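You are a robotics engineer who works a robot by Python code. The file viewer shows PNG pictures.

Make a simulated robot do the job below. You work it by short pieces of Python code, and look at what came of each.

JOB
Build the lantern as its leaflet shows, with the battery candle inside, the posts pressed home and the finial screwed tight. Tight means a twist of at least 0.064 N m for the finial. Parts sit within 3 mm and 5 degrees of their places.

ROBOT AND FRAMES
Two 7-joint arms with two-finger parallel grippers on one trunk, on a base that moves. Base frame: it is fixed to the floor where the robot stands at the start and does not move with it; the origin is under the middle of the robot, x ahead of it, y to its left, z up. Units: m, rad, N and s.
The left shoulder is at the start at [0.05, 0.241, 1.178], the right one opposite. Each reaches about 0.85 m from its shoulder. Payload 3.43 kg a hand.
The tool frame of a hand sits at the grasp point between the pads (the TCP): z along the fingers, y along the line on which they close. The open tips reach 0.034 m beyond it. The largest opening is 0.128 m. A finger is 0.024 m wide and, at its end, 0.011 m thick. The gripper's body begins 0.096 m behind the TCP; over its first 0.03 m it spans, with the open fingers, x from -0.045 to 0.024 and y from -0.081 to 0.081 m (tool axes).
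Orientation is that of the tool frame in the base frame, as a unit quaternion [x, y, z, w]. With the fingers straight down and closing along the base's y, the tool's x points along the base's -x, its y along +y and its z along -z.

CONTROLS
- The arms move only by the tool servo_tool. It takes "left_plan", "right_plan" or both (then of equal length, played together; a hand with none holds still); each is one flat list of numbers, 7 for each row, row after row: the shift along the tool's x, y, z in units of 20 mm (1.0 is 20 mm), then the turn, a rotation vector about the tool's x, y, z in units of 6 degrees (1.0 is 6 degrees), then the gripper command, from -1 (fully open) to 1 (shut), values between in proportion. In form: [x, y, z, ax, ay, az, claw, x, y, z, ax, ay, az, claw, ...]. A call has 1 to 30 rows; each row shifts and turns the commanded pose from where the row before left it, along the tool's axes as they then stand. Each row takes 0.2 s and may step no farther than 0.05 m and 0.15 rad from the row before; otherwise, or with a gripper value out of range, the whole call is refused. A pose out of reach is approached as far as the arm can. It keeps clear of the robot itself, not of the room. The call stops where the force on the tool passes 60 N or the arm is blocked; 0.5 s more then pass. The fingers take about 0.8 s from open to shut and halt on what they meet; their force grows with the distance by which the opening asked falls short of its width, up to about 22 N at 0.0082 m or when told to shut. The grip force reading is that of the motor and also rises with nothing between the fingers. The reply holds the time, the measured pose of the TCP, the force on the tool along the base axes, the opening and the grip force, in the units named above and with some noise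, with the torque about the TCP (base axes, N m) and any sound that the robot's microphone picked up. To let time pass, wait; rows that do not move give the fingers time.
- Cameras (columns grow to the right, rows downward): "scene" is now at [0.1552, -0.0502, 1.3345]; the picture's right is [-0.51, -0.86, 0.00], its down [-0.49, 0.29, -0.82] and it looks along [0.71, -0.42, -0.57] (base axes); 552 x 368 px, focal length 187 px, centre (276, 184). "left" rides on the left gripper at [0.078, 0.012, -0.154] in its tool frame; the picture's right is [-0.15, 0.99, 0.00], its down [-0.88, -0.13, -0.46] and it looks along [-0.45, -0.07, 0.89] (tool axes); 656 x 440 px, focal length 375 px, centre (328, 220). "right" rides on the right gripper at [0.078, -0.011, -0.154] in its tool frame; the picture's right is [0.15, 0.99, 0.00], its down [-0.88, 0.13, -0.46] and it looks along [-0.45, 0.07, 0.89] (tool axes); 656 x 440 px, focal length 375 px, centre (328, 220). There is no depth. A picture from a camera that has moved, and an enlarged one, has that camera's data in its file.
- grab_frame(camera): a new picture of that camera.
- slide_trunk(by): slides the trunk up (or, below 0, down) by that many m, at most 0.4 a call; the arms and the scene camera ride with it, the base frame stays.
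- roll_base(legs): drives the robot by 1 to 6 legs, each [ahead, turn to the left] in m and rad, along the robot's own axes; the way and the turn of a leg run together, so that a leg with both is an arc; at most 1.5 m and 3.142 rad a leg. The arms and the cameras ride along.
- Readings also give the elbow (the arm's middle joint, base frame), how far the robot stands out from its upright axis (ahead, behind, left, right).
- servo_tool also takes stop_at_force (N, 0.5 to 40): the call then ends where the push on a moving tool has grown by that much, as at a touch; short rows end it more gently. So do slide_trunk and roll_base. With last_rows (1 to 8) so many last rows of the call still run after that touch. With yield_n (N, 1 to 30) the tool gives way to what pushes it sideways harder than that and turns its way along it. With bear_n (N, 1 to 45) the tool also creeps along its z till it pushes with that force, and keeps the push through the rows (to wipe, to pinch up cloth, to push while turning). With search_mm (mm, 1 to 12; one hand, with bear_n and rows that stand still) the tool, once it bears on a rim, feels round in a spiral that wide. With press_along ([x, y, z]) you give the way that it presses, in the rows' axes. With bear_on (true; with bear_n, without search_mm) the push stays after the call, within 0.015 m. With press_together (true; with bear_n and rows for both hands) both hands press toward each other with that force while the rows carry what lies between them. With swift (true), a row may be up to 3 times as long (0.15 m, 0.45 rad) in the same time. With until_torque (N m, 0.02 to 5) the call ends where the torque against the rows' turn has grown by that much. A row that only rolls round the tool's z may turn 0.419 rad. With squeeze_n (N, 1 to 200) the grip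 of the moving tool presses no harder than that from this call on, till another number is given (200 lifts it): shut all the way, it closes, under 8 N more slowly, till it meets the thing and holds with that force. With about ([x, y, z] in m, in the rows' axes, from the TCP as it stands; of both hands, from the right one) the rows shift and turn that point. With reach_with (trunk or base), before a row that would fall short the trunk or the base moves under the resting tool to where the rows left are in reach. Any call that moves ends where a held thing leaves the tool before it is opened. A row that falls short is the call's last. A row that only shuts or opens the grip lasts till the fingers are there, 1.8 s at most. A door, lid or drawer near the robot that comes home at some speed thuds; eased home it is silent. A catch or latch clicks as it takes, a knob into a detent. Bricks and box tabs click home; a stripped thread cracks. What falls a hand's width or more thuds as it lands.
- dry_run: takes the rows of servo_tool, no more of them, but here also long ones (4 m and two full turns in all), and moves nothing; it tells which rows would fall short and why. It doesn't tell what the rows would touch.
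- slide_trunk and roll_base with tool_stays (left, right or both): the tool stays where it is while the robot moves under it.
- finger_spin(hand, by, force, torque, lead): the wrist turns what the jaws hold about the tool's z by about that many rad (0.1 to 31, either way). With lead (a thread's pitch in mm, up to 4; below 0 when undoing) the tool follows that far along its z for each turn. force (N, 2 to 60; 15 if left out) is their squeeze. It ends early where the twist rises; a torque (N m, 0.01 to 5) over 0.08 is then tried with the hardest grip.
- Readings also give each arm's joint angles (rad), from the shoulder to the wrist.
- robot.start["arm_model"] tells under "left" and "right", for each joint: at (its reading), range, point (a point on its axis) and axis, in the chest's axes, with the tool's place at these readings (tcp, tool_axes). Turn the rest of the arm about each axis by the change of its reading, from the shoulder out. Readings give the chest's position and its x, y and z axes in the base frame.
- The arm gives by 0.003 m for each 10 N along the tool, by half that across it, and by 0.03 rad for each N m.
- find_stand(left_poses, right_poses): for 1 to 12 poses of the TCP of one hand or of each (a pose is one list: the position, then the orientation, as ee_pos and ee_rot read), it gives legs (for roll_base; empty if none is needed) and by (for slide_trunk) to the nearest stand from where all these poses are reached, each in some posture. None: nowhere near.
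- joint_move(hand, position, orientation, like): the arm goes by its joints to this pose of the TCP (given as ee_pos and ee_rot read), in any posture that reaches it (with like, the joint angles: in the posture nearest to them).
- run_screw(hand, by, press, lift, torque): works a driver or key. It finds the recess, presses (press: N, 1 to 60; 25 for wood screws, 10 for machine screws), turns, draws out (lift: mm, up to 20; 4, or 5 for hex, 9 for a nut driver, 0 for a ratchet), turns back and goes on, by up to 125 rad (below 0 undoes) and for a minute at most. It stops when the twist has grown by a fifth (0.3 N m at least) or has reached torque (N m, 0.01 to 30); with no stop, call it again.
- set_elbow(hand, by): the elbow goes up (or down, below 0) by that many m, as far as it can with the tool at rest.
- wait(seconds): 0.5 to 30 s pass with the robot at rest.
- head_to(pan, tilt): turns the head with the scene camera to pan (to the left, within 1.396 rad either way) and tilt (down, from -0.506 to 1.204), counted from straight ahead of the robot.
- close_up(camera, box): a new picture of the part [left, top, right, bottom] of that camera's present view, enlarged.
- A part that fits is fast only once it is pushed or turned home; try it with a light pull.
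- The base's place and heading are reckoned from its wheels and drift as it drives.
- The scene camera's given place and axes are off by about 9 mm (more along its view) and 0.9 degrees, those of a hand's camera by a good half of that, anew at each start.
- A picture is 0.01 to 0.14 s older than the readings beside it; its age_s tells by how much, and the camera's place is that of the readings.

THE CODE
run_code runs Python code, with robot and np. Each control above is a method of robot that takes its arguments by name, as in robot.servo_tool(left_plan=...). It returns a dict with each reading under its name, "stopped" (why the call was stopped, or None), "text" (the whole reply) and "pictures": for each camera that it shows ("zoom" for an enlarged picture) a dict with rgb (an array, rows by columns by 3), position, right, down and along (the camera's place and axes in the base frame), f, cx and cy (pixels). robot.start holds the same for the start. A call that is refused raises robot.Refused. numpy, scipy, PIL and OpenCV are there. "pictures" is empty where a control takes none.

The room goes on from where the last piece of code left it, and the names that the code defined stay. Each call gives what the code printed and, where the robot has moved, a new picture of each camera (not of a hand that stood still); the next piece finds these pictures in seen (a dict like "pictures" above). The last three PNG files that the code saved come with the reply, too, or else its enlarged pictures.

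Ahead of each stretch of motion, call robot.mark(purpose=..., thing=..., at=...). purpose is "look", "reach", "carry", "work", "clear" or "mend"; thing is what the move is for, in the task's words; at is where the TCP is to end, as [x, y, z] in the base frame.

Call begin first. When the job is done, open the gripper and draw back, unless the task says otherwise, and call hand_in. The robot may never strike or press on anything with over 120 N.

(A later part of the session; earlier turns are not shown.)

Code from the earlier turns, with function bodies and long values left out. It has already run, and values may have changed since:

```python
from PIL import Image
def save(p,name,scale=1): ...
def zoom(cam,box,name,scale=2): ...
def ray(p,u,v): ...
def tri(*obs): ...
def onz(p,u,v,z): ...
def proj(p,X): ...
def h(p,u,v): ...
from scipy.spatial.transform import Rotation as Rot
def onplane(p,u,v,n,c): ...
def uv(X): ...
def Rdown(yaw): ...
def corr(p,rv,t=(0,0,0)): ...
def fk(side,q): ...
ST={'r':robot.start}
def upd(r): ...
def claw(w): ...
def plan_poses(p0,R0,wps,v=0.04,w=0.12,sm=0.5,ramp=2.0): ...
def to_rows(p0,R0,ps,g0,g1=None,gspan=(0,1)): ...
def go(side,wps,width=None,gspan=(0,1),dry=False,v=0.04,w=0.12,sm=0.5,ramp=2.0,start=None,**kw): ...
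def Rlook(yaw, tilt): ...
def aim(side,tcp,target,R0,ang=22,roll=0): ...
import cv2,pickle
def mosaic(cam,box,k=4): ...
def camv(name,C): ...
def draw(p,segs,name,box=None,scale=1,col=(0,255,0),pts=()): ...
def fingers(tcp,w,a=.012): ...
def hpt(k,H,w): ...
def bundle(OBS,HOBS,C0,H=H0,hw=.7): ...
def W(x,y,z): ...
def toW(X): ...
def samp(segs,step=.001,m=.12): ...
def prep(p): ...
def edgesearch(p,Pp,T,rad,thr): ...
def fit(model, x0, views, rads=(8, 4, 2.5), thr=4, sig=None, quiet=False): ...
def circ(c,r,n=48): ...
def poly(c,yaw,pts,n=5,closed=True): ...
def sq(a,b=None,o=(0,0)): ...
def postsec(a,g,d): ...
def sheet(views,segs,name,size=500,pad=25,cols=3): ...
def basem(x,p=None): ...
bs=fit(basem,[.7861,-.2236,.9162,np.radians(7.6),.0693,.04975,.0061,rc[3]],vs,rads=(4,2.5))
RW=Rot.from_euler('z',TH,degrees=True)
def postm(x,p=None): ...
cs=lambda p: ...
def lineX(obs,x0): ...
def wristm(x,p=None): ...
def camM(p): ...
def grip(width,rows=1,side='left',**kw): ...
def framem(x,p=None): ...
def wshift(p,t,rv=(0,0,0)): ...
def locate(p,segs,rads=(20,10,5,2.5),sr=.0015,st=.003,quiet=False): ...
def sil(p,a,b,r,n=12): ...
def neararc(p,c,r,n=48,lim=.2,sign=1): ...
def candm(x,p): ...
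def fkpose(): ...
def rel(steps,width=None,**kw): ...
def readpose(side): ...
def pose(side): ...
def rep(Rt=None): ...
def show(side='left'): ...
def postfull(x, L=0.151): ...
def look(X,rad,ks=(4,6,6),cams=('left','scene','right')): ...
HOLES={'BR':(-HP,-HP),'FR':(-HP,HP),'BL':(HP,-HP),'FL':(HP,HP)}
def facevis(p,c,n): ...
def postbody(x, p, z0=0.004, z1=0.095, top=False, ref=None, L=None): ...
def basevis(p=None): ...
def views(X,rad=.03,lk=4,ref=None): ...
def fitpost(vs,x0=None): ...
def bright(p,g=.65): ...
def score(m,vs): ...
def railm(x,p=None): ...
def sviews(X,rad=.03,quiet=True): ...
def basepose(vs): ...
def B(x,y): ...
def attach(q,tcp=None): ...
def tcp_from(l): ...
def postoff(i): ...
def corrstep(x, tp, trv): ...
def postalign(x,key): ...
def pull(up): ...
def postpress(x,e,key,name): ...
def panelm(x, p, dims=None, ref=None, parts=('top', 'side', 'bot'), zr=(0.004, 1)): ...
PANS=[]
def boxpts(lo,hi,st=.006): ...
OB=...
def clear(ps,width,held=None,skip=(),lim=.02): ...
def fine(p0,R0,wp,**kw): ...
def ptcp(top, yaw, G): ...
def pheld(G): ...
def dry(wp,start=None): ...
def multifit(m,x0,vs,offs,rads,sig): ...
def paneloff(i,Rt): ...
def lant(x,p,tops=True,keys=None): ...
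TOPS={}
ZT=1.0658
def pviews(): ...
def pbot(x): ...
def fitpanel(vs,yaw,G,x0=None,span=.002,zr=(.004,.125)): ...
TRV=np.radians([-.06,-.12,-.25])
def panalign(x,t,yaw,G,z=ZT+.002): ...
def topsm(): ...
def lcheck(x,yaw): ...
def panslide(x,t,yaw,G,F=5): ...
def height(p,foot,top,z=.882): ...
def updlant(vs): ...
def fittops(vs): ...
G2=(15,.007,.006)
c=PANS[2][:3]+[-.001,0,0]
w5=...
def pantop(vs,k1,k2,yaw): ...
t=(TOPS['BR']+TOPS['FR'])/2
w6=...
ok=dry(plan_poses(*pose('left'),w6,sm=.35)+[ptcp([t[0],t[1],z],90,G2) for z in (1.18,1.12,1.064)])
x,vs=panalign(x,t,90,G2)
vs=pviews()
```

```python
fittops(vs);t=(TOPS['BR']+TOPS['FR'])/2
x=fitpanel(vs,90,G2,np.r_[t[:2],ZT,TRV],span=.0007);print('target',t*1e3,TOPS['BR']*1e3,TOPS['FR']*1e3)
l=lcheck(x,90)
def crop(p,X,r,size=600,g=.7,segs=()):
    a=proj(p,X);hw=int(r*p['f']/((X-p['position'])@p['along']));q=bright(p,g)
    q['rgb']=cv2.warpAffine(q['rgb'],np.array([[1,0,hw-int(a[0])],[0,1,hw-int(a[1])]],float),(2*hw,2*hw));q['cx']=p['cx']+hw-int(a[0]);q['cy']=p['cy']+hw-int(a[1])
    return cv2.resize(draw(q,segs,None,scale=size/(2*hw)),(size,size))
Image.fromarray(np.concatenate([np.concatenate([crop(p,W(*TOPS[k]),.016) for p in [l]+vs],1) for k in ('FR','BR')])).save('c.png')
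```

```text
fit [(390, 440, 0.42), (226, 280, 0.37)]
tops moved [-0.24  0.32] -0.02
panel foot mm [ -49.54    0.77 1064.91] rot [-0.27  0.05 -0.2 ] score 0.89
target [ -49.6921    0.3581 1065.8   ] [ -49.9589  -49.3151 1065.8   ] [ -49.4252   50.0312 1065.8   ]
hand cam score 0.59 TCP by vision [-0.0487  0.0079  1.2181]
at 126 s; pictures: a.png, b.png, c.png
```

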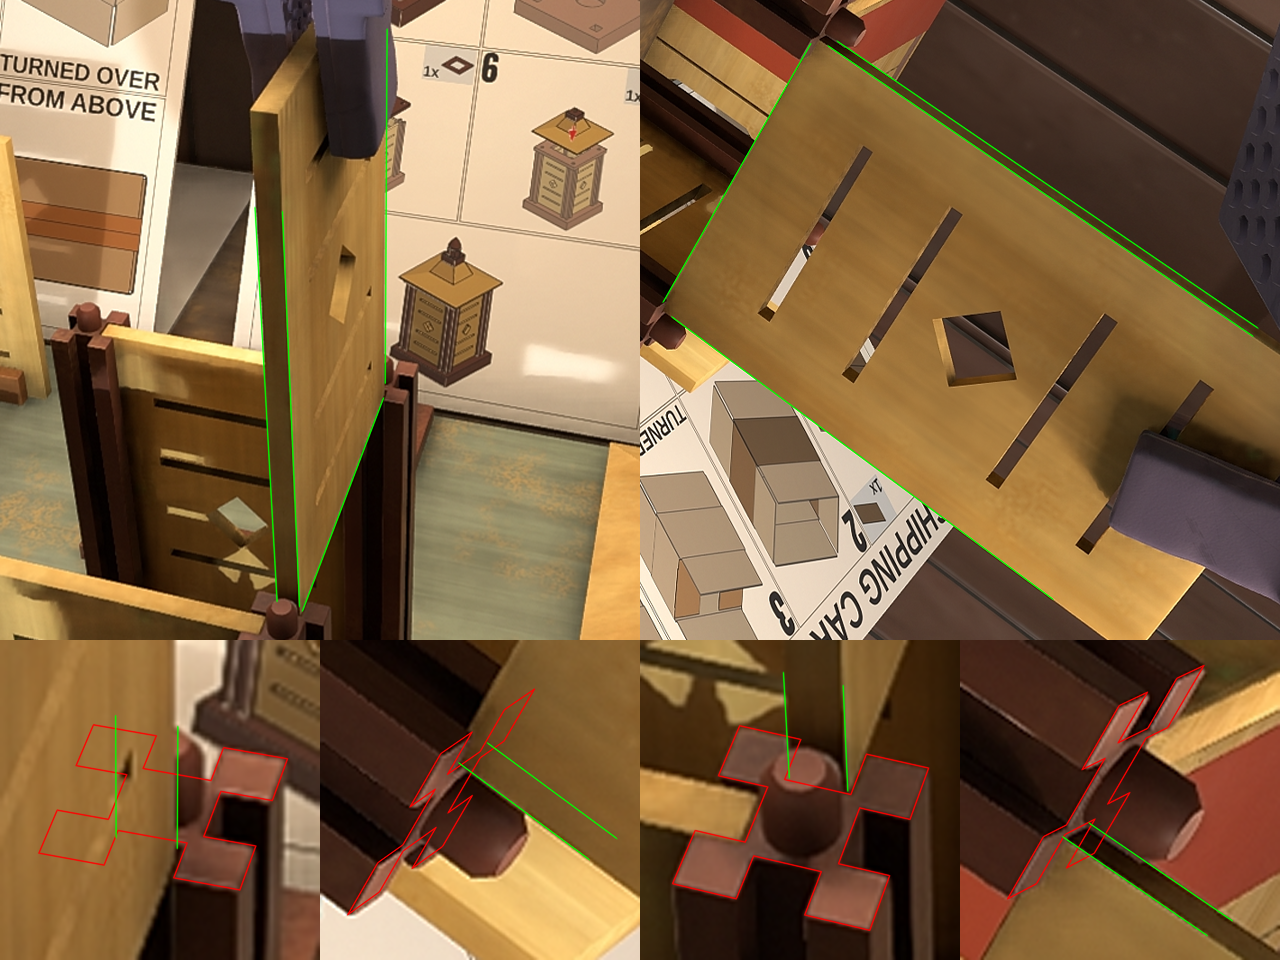

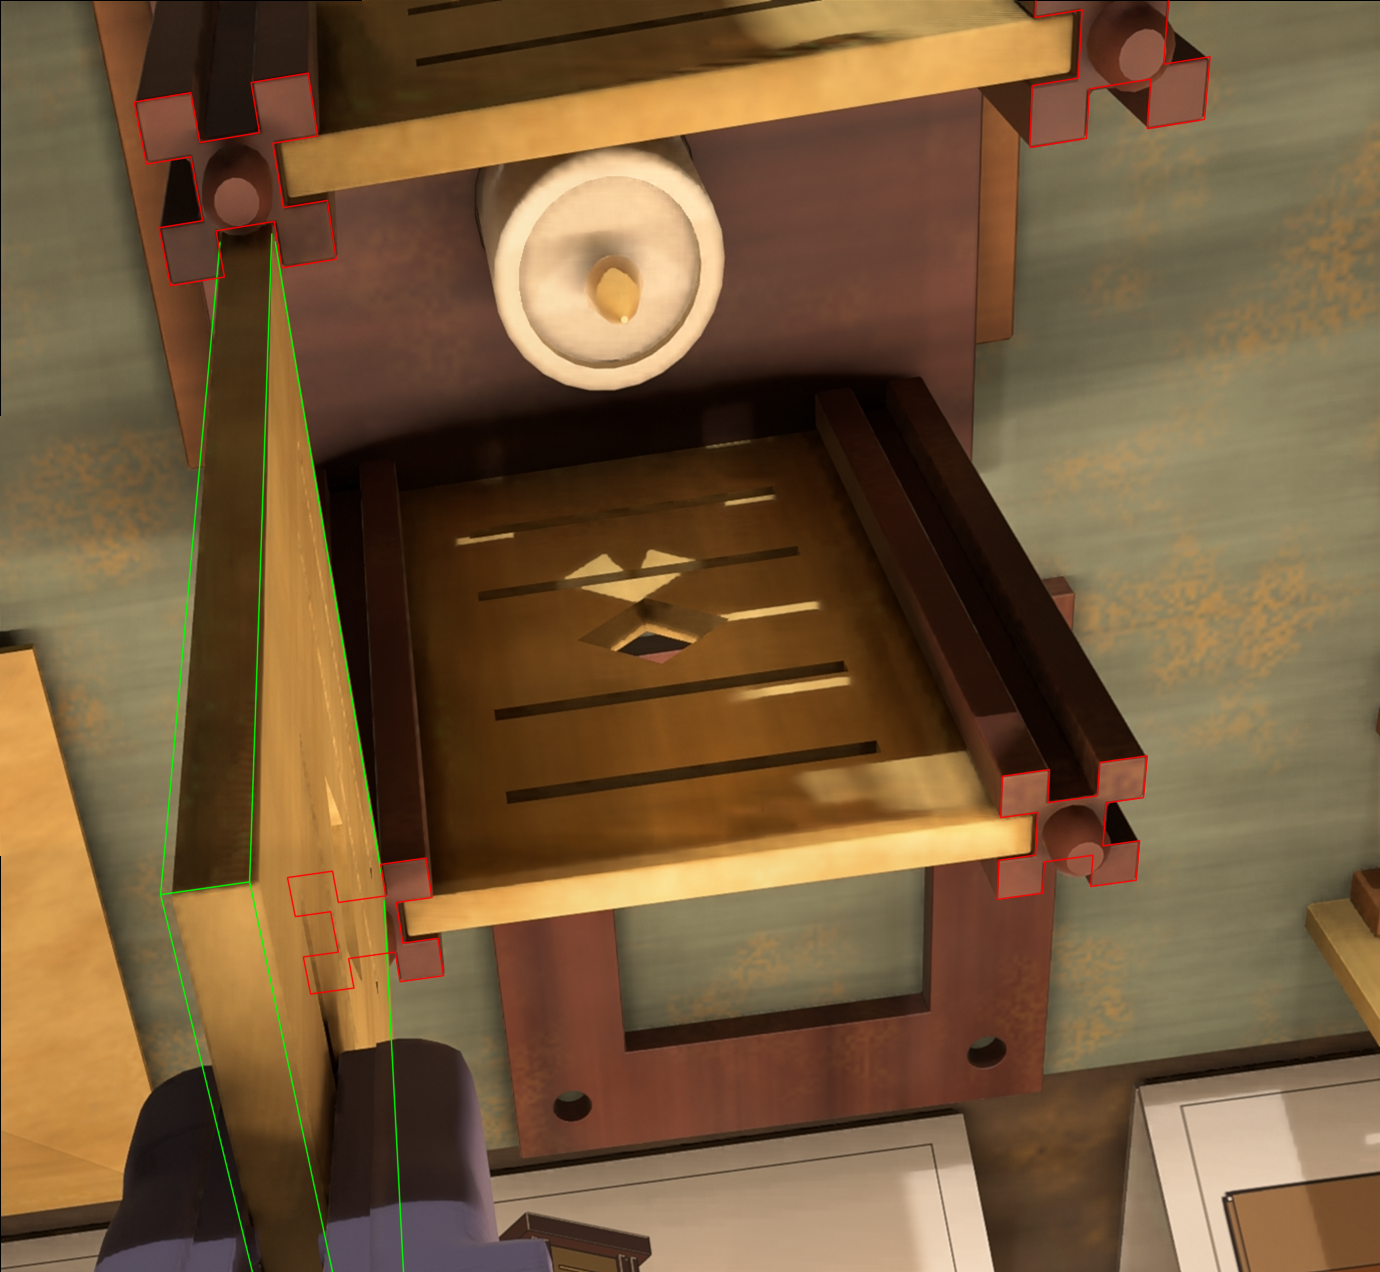

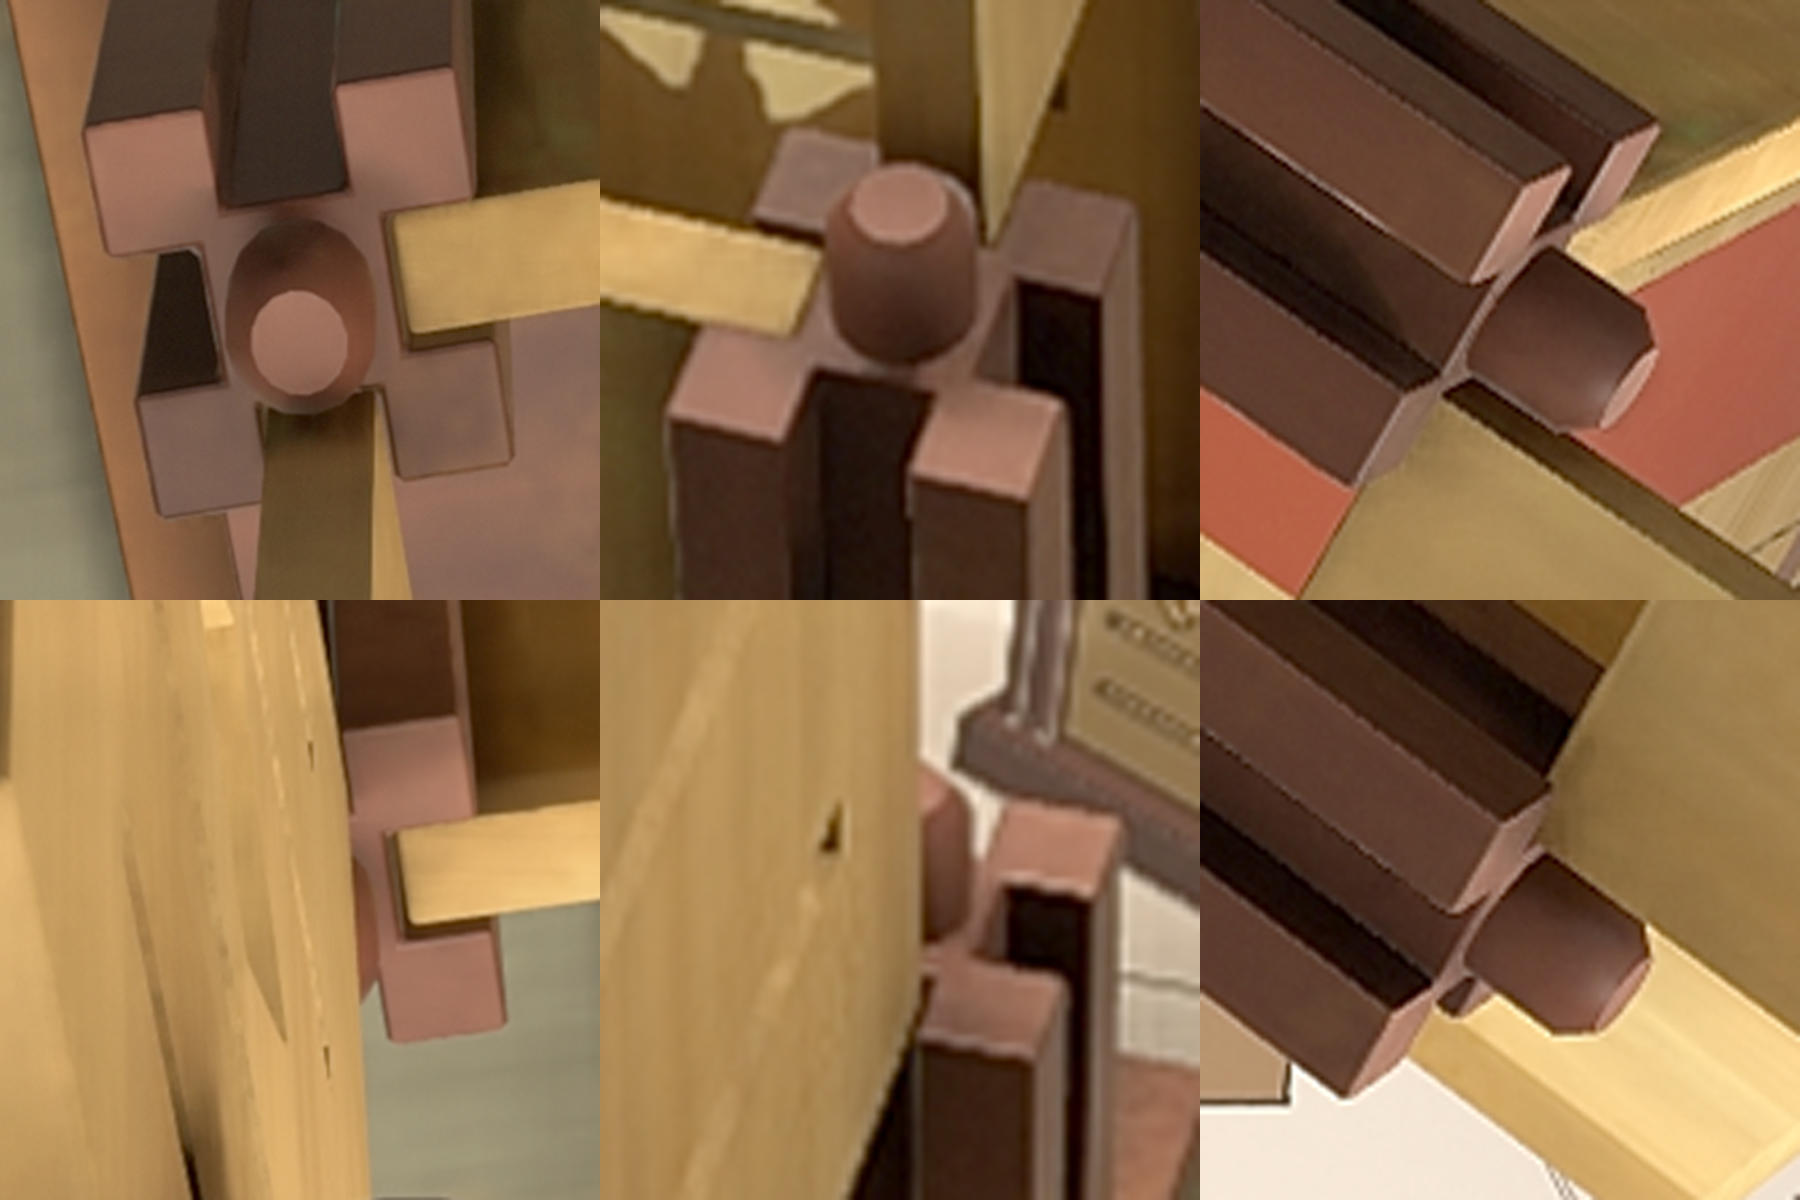

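```python
x[3:]=TRV+(x[3:]-TRV)*.5
r,left=panslide(x,t,90,G2)
vs=pviews();sheet(vs,lambda p:topsm()+poly(W(*ST['B'][:3]),RW*Rot.from_euler('z',ST['B'][3]),sq(bs[4])),'b.png',800);
```

```text
t 134.0 stop stopped in row 12 (left hand): the force on the tool changed by as much as was asked; the commanded pose now lies on the row's line, as far along as the tool got | F [-1.2, -0.9, 0.8] M [0.09, 0.02, -0.05] w 0.0048 gf 21.8 q [-0.681, 2.463, 1.005, 2.135, 1.913, -1.257, 1.422] chest [0.5823, 0.1867, 1.1764]
  readW [-0.0512  0.0057  1.0709] fkW [-0.0505  0.0062  1.07  ] roterrW [ 0.19  0.15 -0.18] [ 0.18  0.09 -0.1 ] elbowW [0.232 0.148 1.367] FW [-1.3 -0.7  0.8]
  >> stopped in row 12 (left hand): the force on the tool changed by as much as was asked; the commanded pose now lies on the row's line, as far along as the tool got
went 149.92983081246524 of 148.11497923065608
at 134 s; pictures: scene, left, b.png
```

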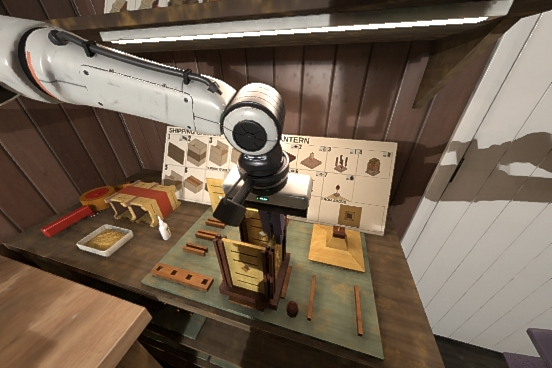

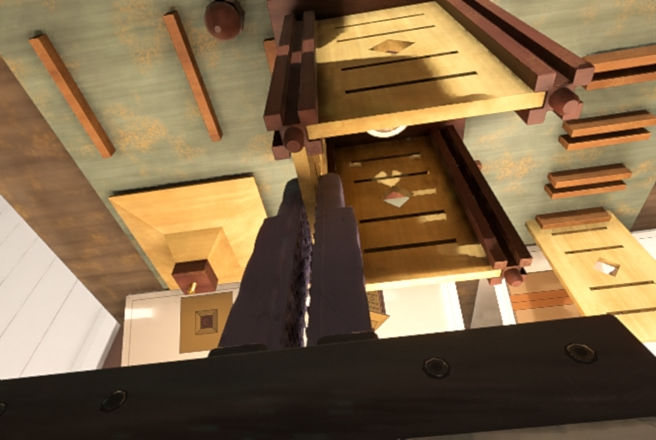

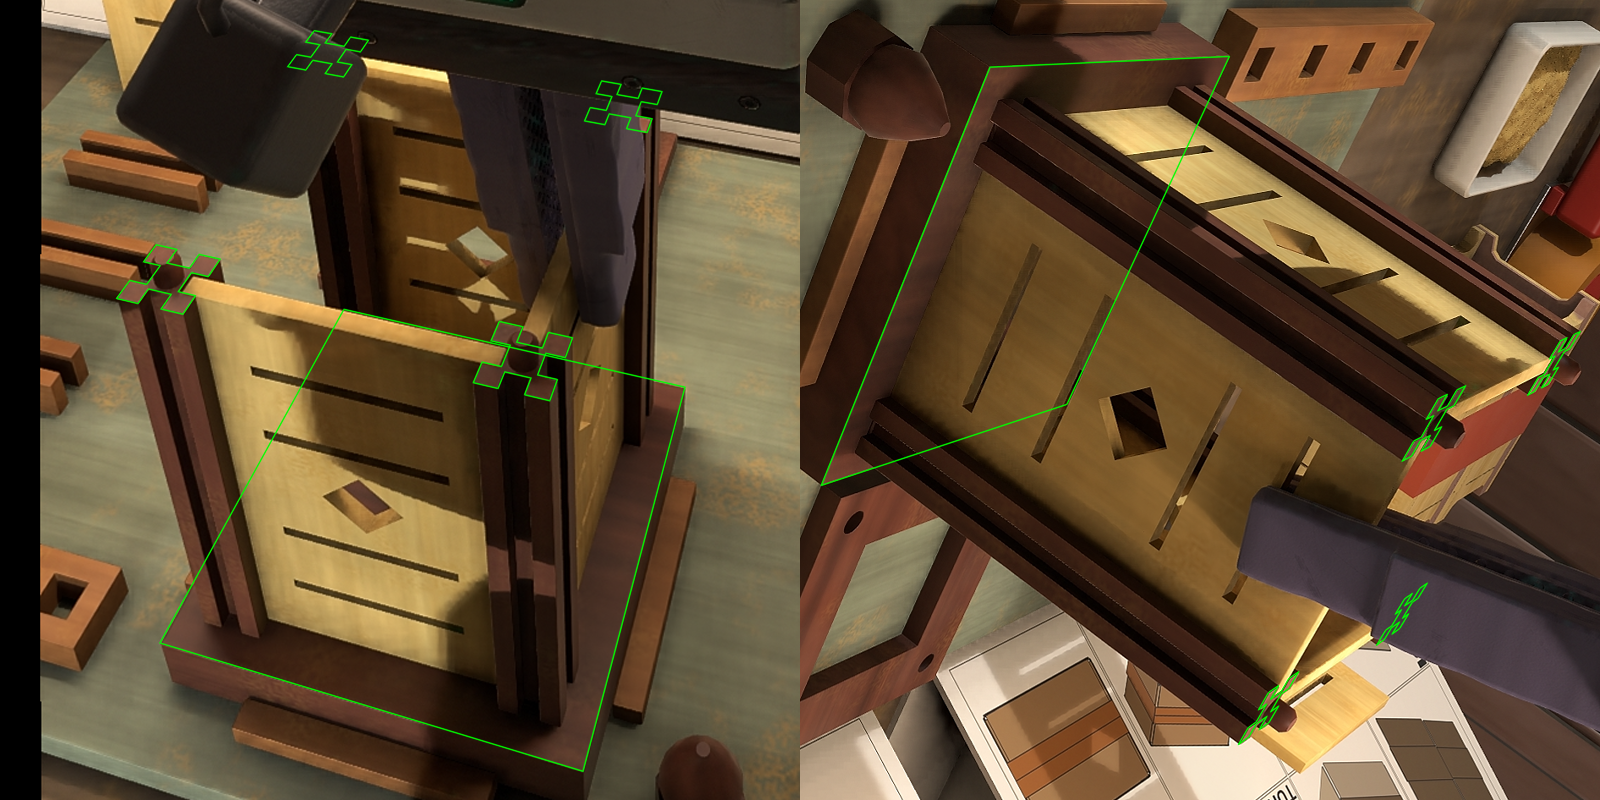

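```python
OB['rightp']=([-.053,-.044,.9],[-.046,.044,1.065])
c=PANS[3][:3]+[-.001,-.0012,0]
w5=[ptcp([-.048,.0,1.12],90,G2),ptcp([.085,-.005,1.115],50,G2),ptcp(c+[-.005,.004,.045],0,G2),ptcp(c,0,G2)]
clear(fine(*pose('left'),w5,sm=.35,w=.135),.028)
if dry(plan_poses(*pose('left'),w5,sm=.35,w=.135)+[ptcp(c+[0,0,.038],0,G2)]):
    robot.mark(purpose='clear',thing='third panel',at=list(w5[0][0]))
    grip(.028)
    robot.mark(purpose='reach',thing='fourth panel',at=list(w5[-1][0]))
    go('left',w5,sm=.35,w=.135);rep(w5[-1][1])
    xp=paneloff(3,w5[-1][1])
    vs=sviews([W(a,b,1.07) for a,b in HOLES.values()]);fittops(vs);pantop(vs,'FR','BR',90)
```

```text
clear: [(('fing', 'pan3'), np.float64(8.6), 45), (('fing', 'rightp'), np.float64(9.6), 0), (('wrist', 'lamp'), np.float64(10.0), 33)]
  dry: every row is in reach
t 134.8 stop None | F [0.3, 0.3, 0.4] M [0.04, 0.0, 0.03] w 0.028 gf 0.1 q [-0.681, 2.459, 1.004, 2.135, 1.911, -1.258, 1.419] chest [0.5824, 0.1867, 1.1764]
t 138.7 stop None | F [-0.6, 0.1, -0.1] M [0.02, -0.01, -0.01] w 0.028 gf 0.0 q [-1.091, 2.279, 0.946, 0.859, 2.224, -1.573, -1.491] chest [0.5824, 0.1867, 1.1768]
  readW [ 0.204  -0.1882  1.0521] fkW [ 0.2042 -0.1875  1.0505] roterrW [ 0.31  0.07 -0.01] [0.25 0.08 0.06] elbowW [0.268 0.109 1.267] FW [-0.6  0.2 -0.1]
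panel seen from the hand, minus its known place [-2.74 -0.12 -5.09] rot [0.2  1.7  0.21] score 0.66 from TCP [ -8.57   0.41 -11.46]
fit [(383, 440, 0.51), (208, 280, 0.43)]
tops moved [0.22 0.2 ] -0.01
FR BR panel top [ -49.38    1.06 1065.59] posts 1.0658
at 139 s; pictures: scene, left, b.png
```

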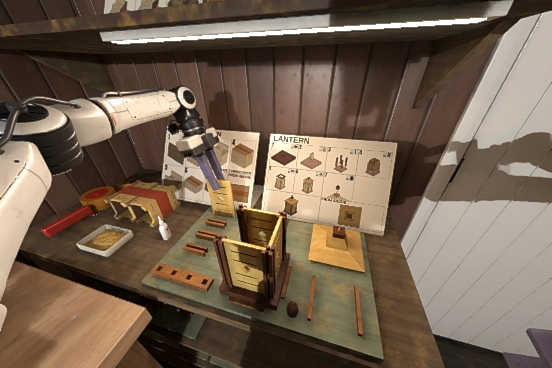

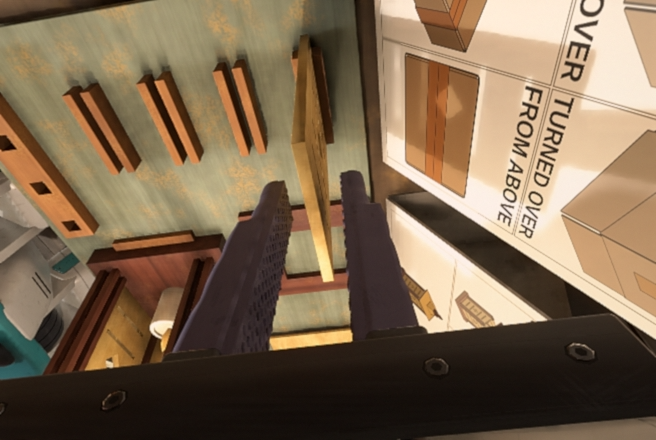

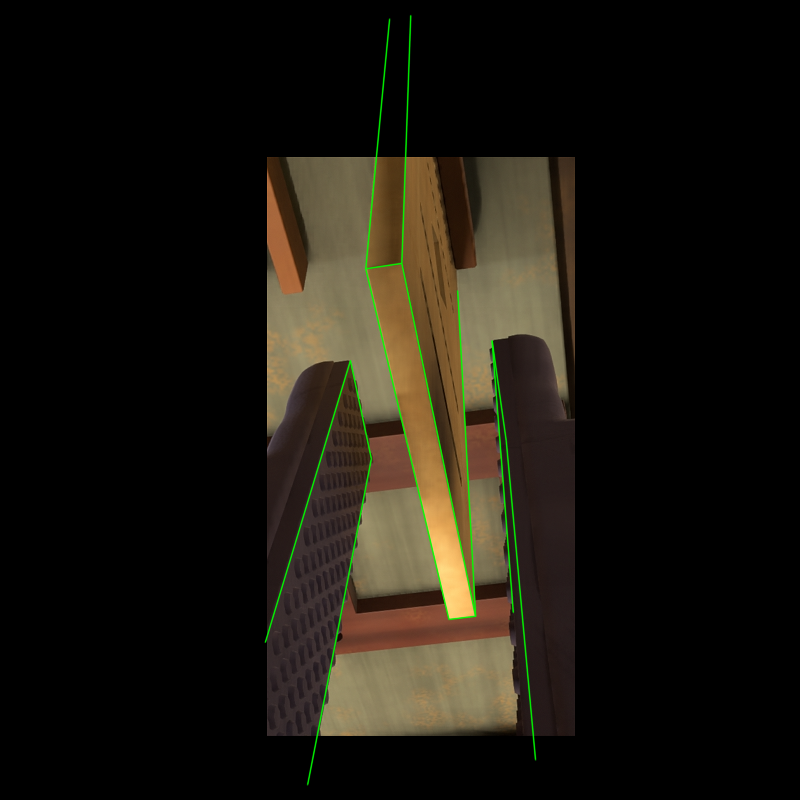

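```python
t=(TOPS['BL']+TOPS['FL'])/2
w6=[ptcp(c+[0,0,.04],0,G2),ptcp([.185,.0,1.102],35,G2),ptcp([.115,.025,1.243],82,G2),ptcp([t[0]+.01,t[1]+.002,1.241],90,G2),ptcp([t[0]-.0012,t[1]-.0008,1.229],90,G2)]
clear(fine(*pose('left'),w6,sm=.35),.006,pheld(G2),skip=('pan3',))
ok=dry(plan_poses(*pose('left'),w6,sm=.35)+[ptcp([t[0],t[1],z],90,G2) for z in (1.18,1.12,1.064)])
if ok:
    grip(0);rep(w5[-1][1])
    assert .004<ST['r']['left_gripper_width']<.0075
    robot.mark(purpose='carry',thing='fourth panel',at=list(ptcp([*t[:2],1.0646],90,G2)[0]))
    go('left',w6,sm=.35);rep(w6[-1][1]);OB.pop('pan3')
    vs=pviews();fittops(vs);t=(TOPS['BL']+TOPS['FL'])/2;x=fitpanel(vs,90,G2);print('target',t*1e3);l=lcheck(x,90)
```

```text
clear: [(('held', 'slot3'), np.float64(0.0), 0), (('held', 'board'), np.float64(5.0), 0), (('held', 'pinBL'), np.float64(8.0), 50), (('held', 'pinFL'), np.float64(8.4), 50), (('held', 'postBL'), np.float64(16.2), 50), (('held', 'postFL'), np.float64(16.2), 50), (('held', 'back'), np.float64(17.1), 50), (('held', 'front'), np.float64(17.3), 50), (('wrist', 'lamp'), np.float64(18.7), 13)]
  dry: every row is in reach
t 139.4 stop None | F [0.1, -0.4, -0.3] M [0.01, -0.01, -0.04] w 0.0051 gf 22.0 q [-1.091, 2.279, 0.948, 0.857, 2.224, -1.573, -1.492] chest [0.5824, 0.1867, 1.1768]
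  readW [ 0.2044 -0.1885  1.0525] fkW [ 0.2042 -0.188   1.0512] roterrW [ 0.3  -0.04 -0.  ] [0.12 0.17 0.08] elbowW [0.268 0.109 1.267] FW [ 0.  -0.4 -0.3]
  >> left_mean force: [0.38, 0.01, -0.14]
t 143.2 stop None | F [0.1, -0.5, -0.6] M [-0.02, -0.02, 0.0] w 0.0051 gf 22.5 q [-0.328, 2.281, 0.998, 1.855, 2.168, -1.674, 0.993] chest [0.5825, 0.1867, 1.1762]
  readW [0.0493 0.0058 1.2346] fkW [0.0484 0.0066 1.2338] roterrW [-0.01 -0.34 -0.27] [-0.01 -0.13 -0.22] elbowW [0.291 0.227 1.378] FW [ 0.  -0.5 -0.6]
fit [(359, 440, 0.48), (211, 280, 0.42)]
tops moved [0.08 0.15] -0.02
panel foot mm [  50.19    1.45 1076.86] rot [ 0.36  0.32 -0.58] score 0.82
target [  50.0908   -0.2302 1065.8   ]
hand cam score 0.66 TCP by vision [0.0502 0.0068 1.233 ]
at 143 s; pictures: scene, left, a.png, b.png
```

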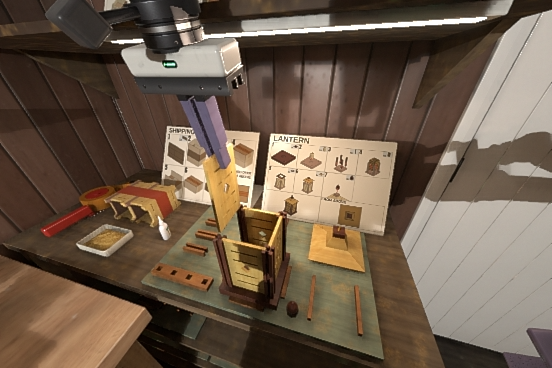

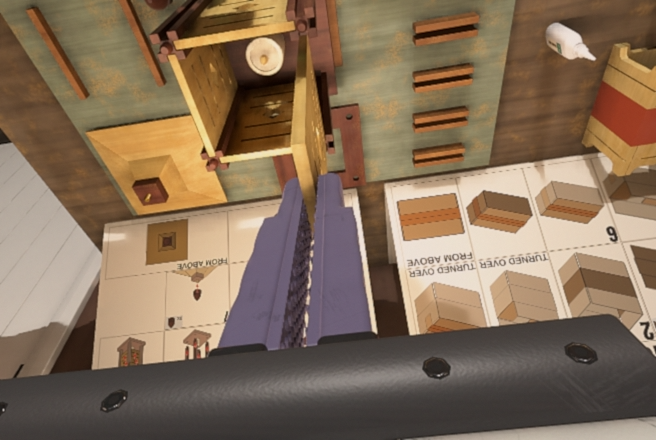

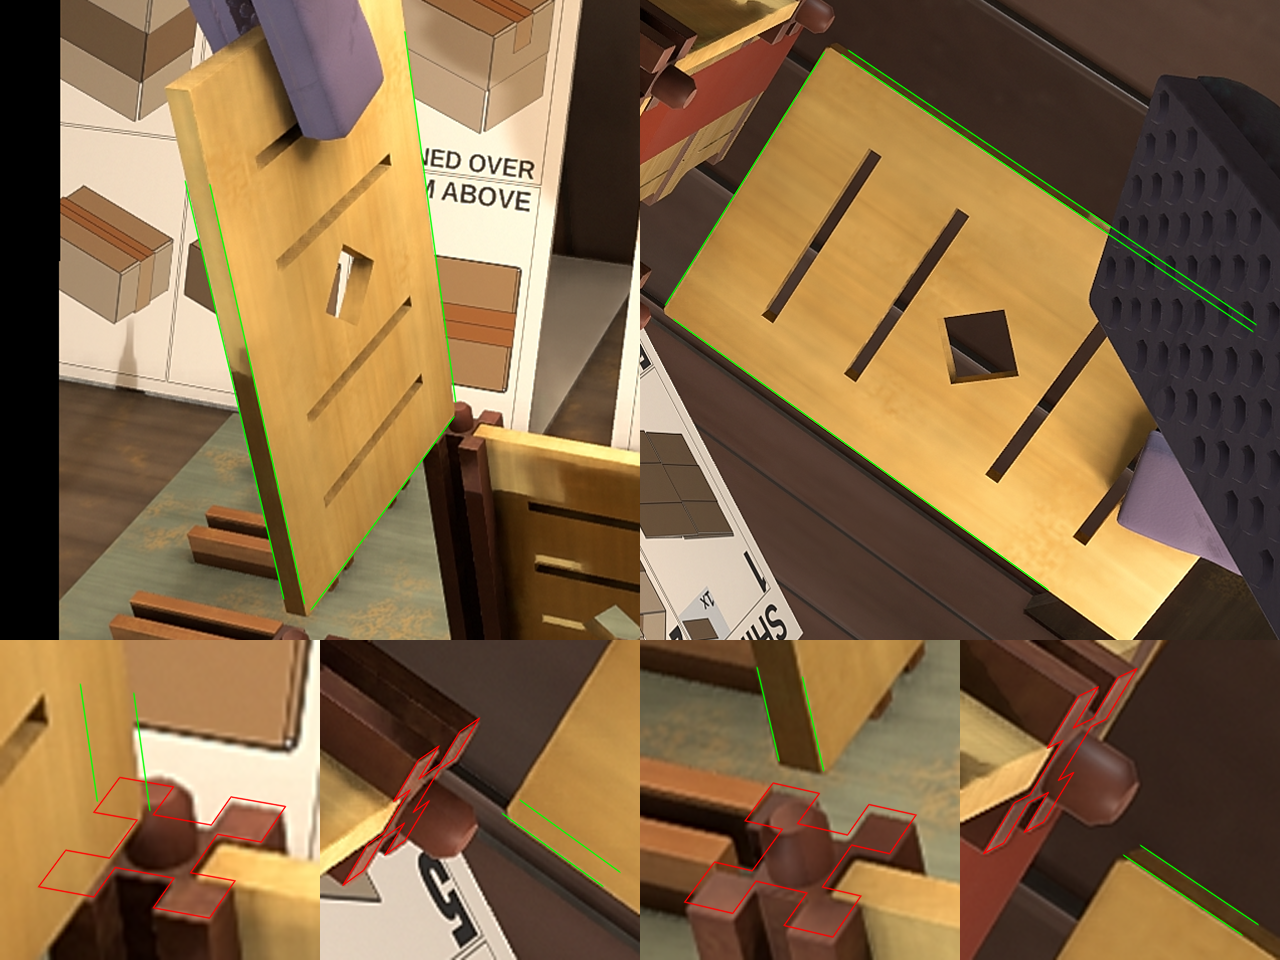

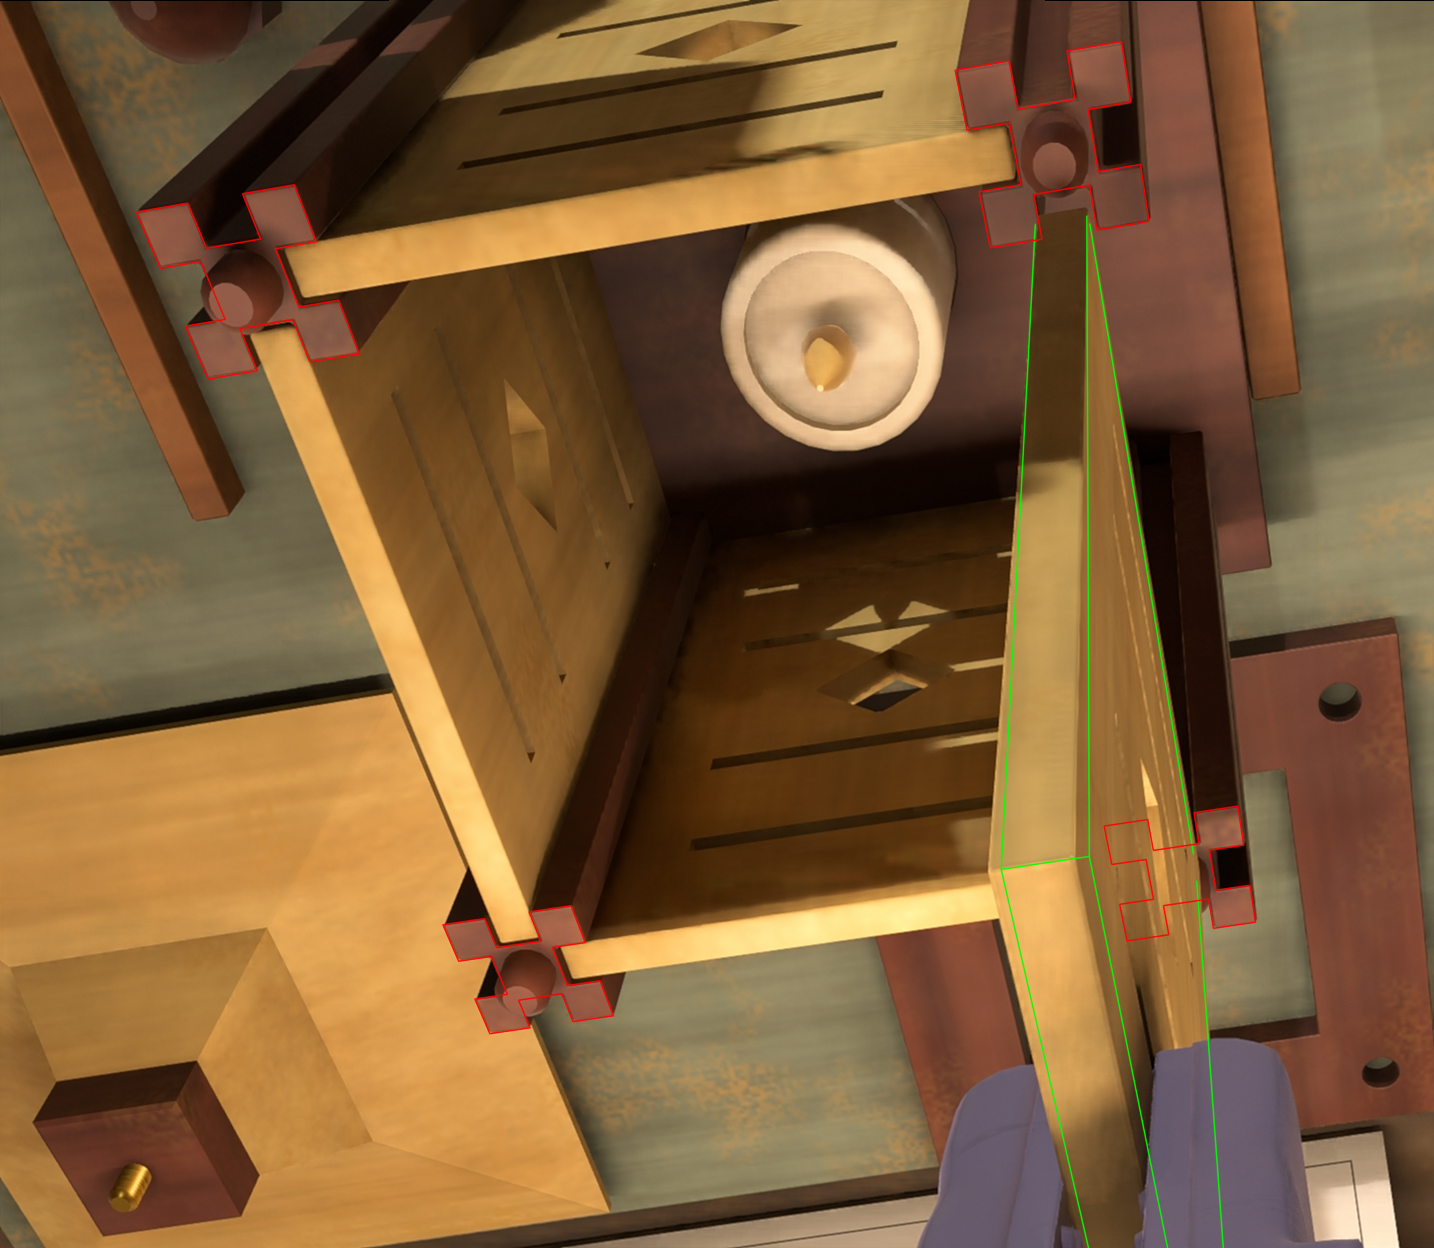

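```python
x[3:]=TRV+np.radians([.25,0,0]);x[1]+=.0002
x,vs=panalign(x,t,90,G2);fittops(vs);t=(TOPS['BL']+TOPS['FL'])/2;l=lcheck(x,90)
print((t[:2]-x[:2])*1e3)
x3=fitpanel(vs+[l],90,G2,x,span=.0005,zr=(.004,.06));print((t[:2]-x3[:2])*1e3)
```

```text
corr [-0.1  -1.2  -9.09 -0.25  0.   -0.  ]
t 144.1 stop None | F [0.5, 0.3, -0.2] M [0.01, -0.02, 0.0] w 0.0051 gf 22.0 q [-0.33, 2.269, 0.99, 1.888, 2.15, -1.649, 1.005] chest [0.5825, 0.1867, 1.1762]
  readW [0.0481 0.0057 1.2266] fkW [0.0477 0.0058 1.2253] roterrW [-0.48 -0.15 -0.3 ] [-0.65 -0.16 -0.4 ] elbowW [0.291 0.225 1.372] FW [ 0.5  0.2 -0.2]
panel foot mm [  49.61   -0.39 1068.77] rot [-0.4  -0.21 -0.48] score 0.89
left to go [0.48 0.16] [0.34 0.09 0.21]
fit [(380, 440, 0.37), (213, 280, 0.41)]
tops moved [-0.02  0.22] -0.02
hand cam score 0.69 TCP by vision [0.0495 0.0068 1.2245]
[0.3794 0.2263]
panel foot mm [  49.82   -0.51 1068.7 ] rot [-0.36 -0.2  -0.45] score 0.85
[0.1623 0.344 ]
at 144 s; pictures: scene, left, b.png, a.png
```

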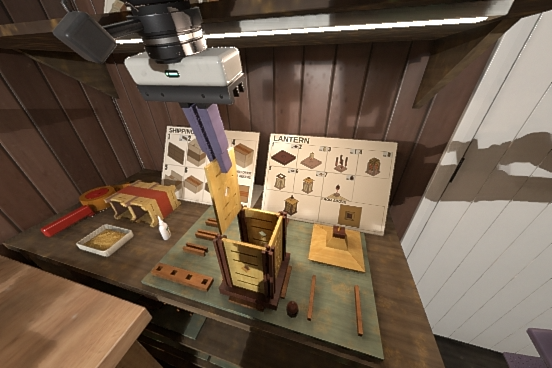

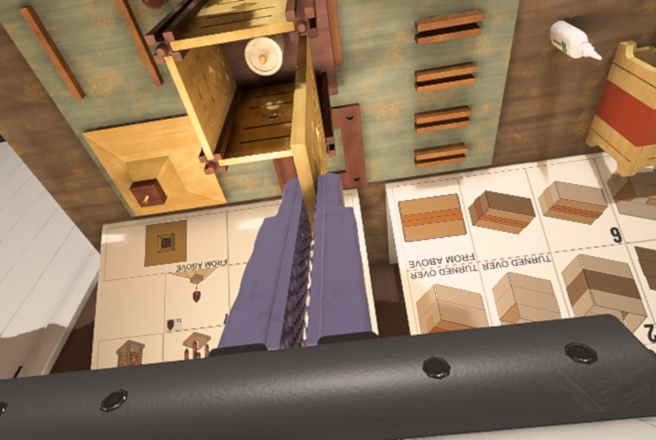

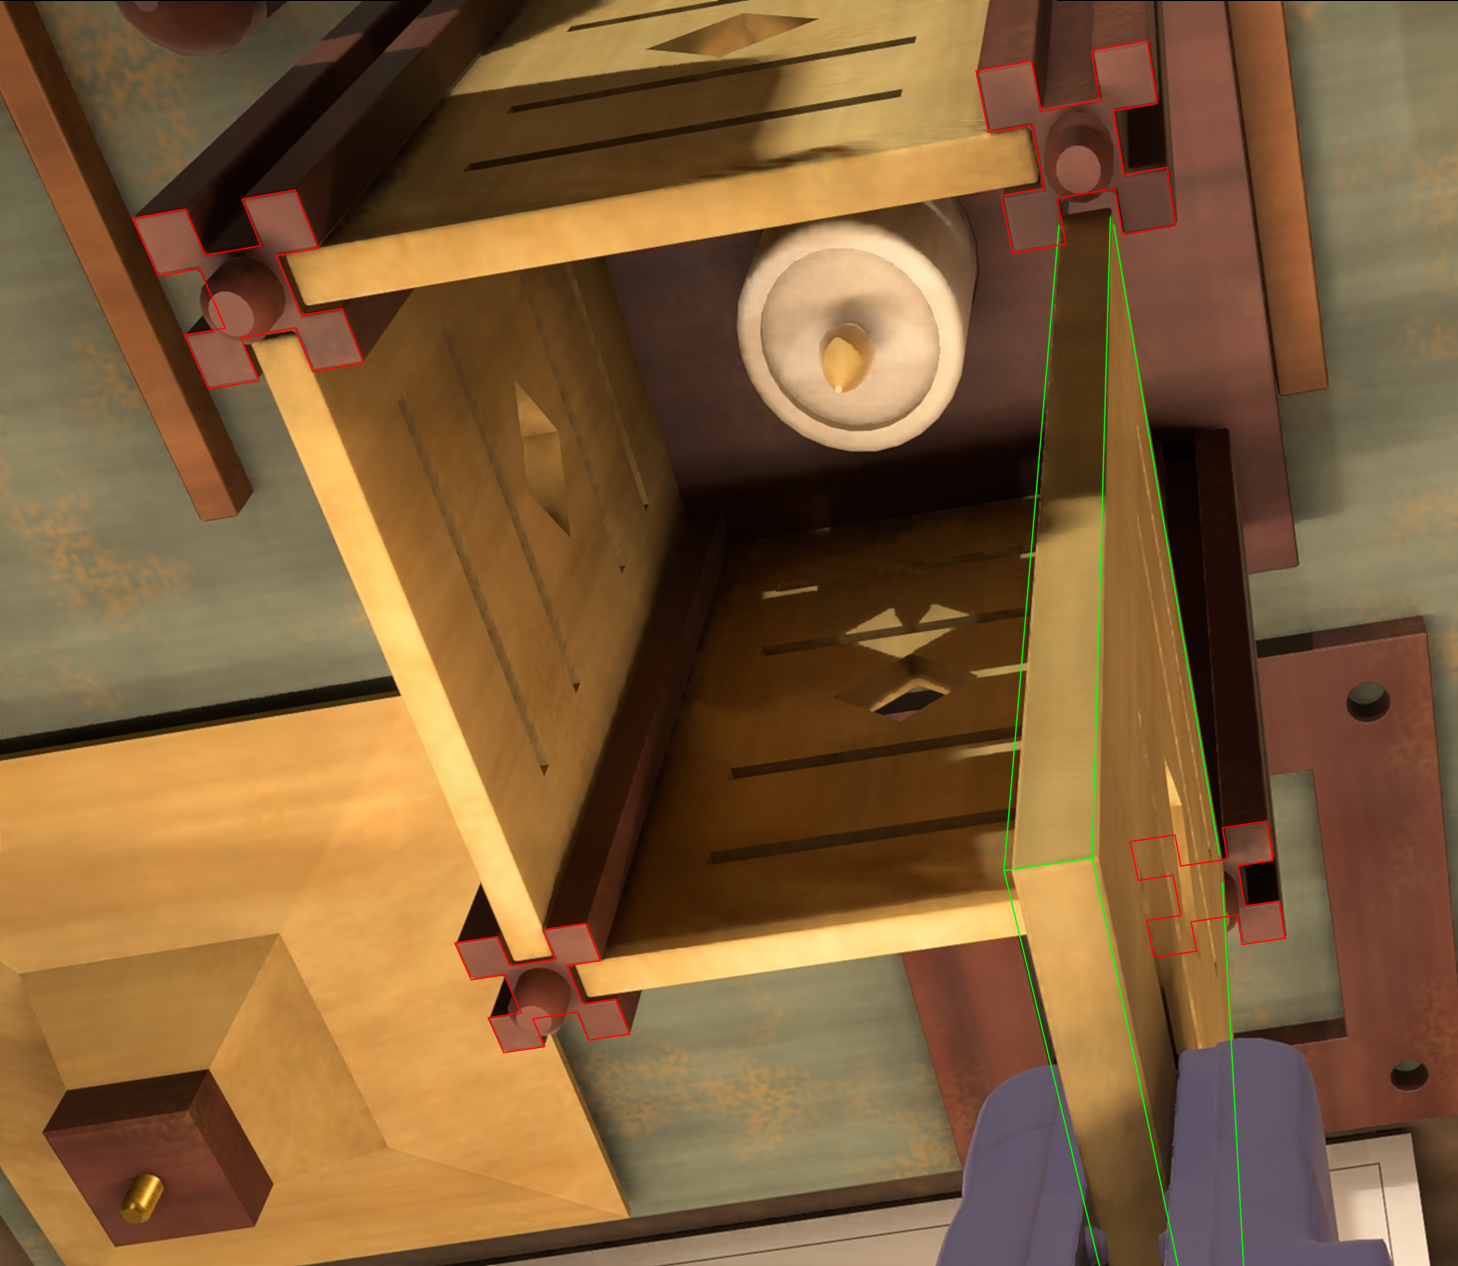

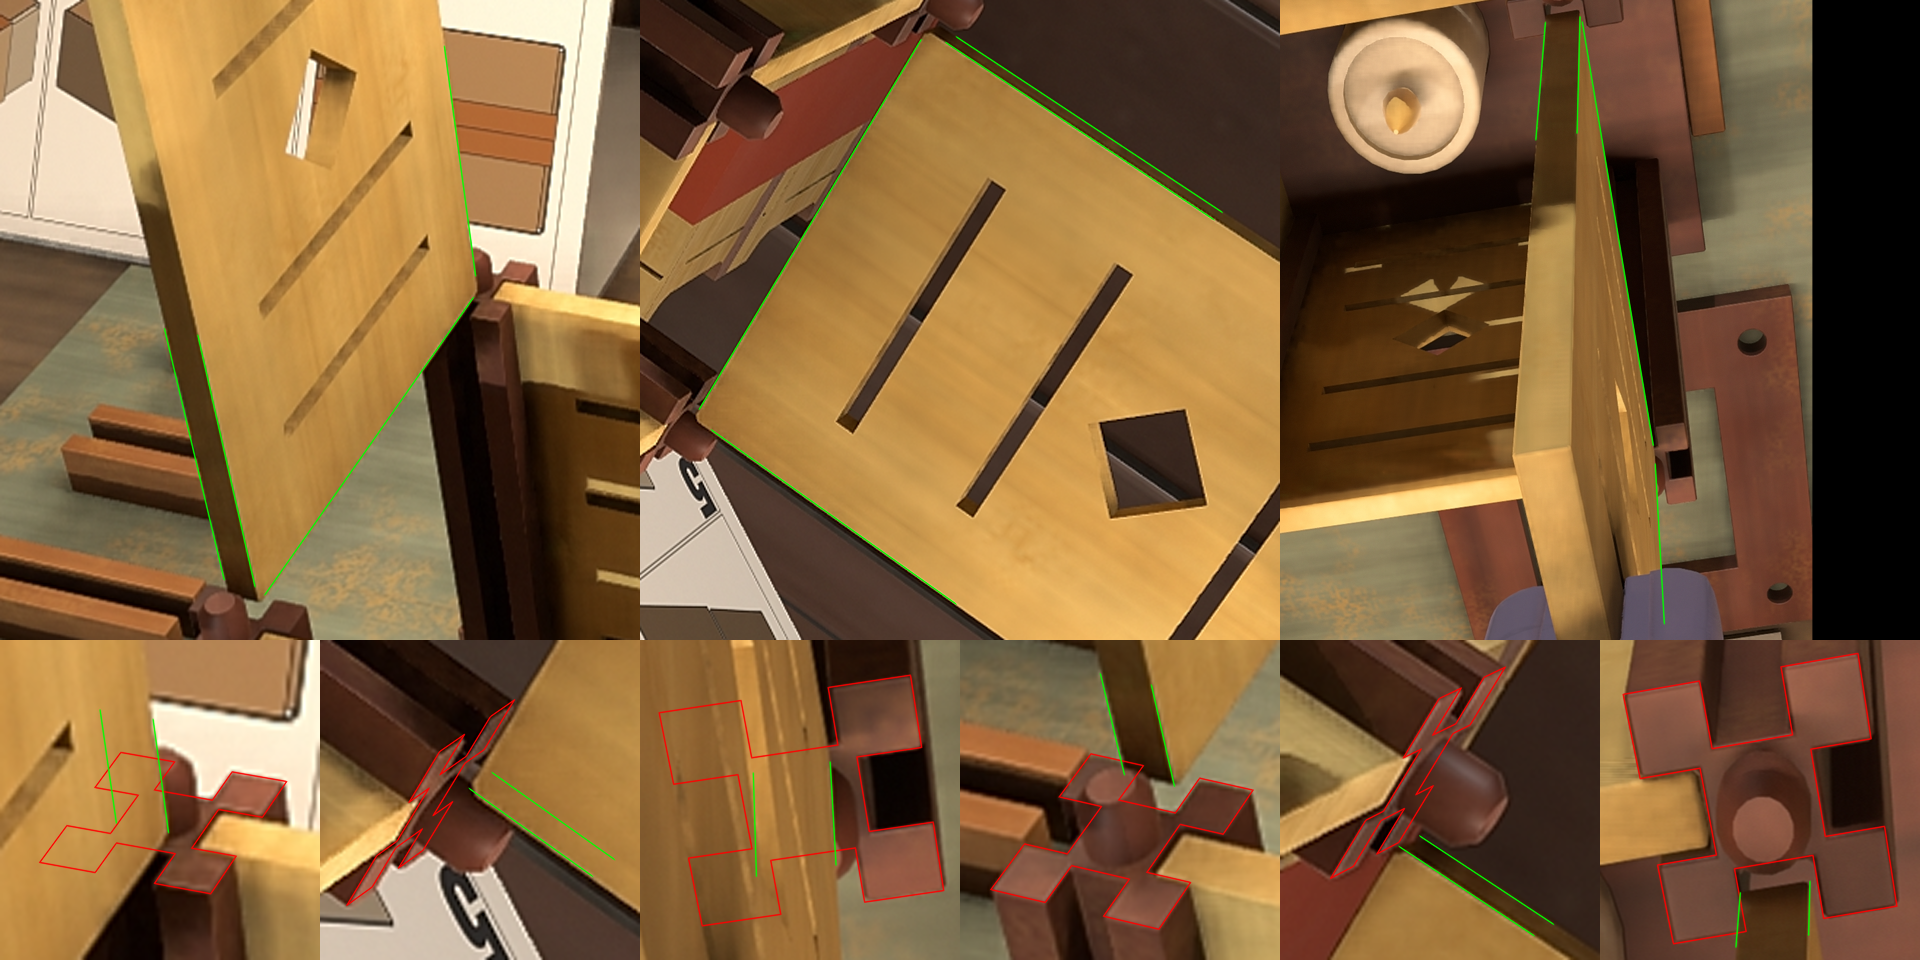

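```python
x=(x+x3)/2;x[3:]=TRV+(x[3:]-TRV)*.5
r,left=panslide(x,t,90,G2,F=6)
vs=pviews();sheet(vs,lambda p:topsm()+poly(W(*ST['B'][:3]),RW*Rot.from_euler('z',ST['B'][3]),sq(bs[4])),'b.png',800);
```

```text
t 151.4 stop None | F [0.1, -0.7, 6.3] M [0.04, 0.14, -0.11] w 0.0051 gf 21.8 q [-0.489, 2.143, 0.806, 2.238, 1.85, -1.342, 1.203] chest [0.5821, 0.1874, 1.1781]
  readW [0.0486 0.0053 1.0737] fkW [0.0483 0.0066 1.0741] roterrW [-0.42 -0.37 -0.02] [-0.48 -0.36 -0.07] elbowW [0.314 0.206 1.332] FW [ 0.  -0.7  6.3]
went 151.2172233196336 of 151.93577819331296
at 151 s; pictures: scene, left, b.png
```

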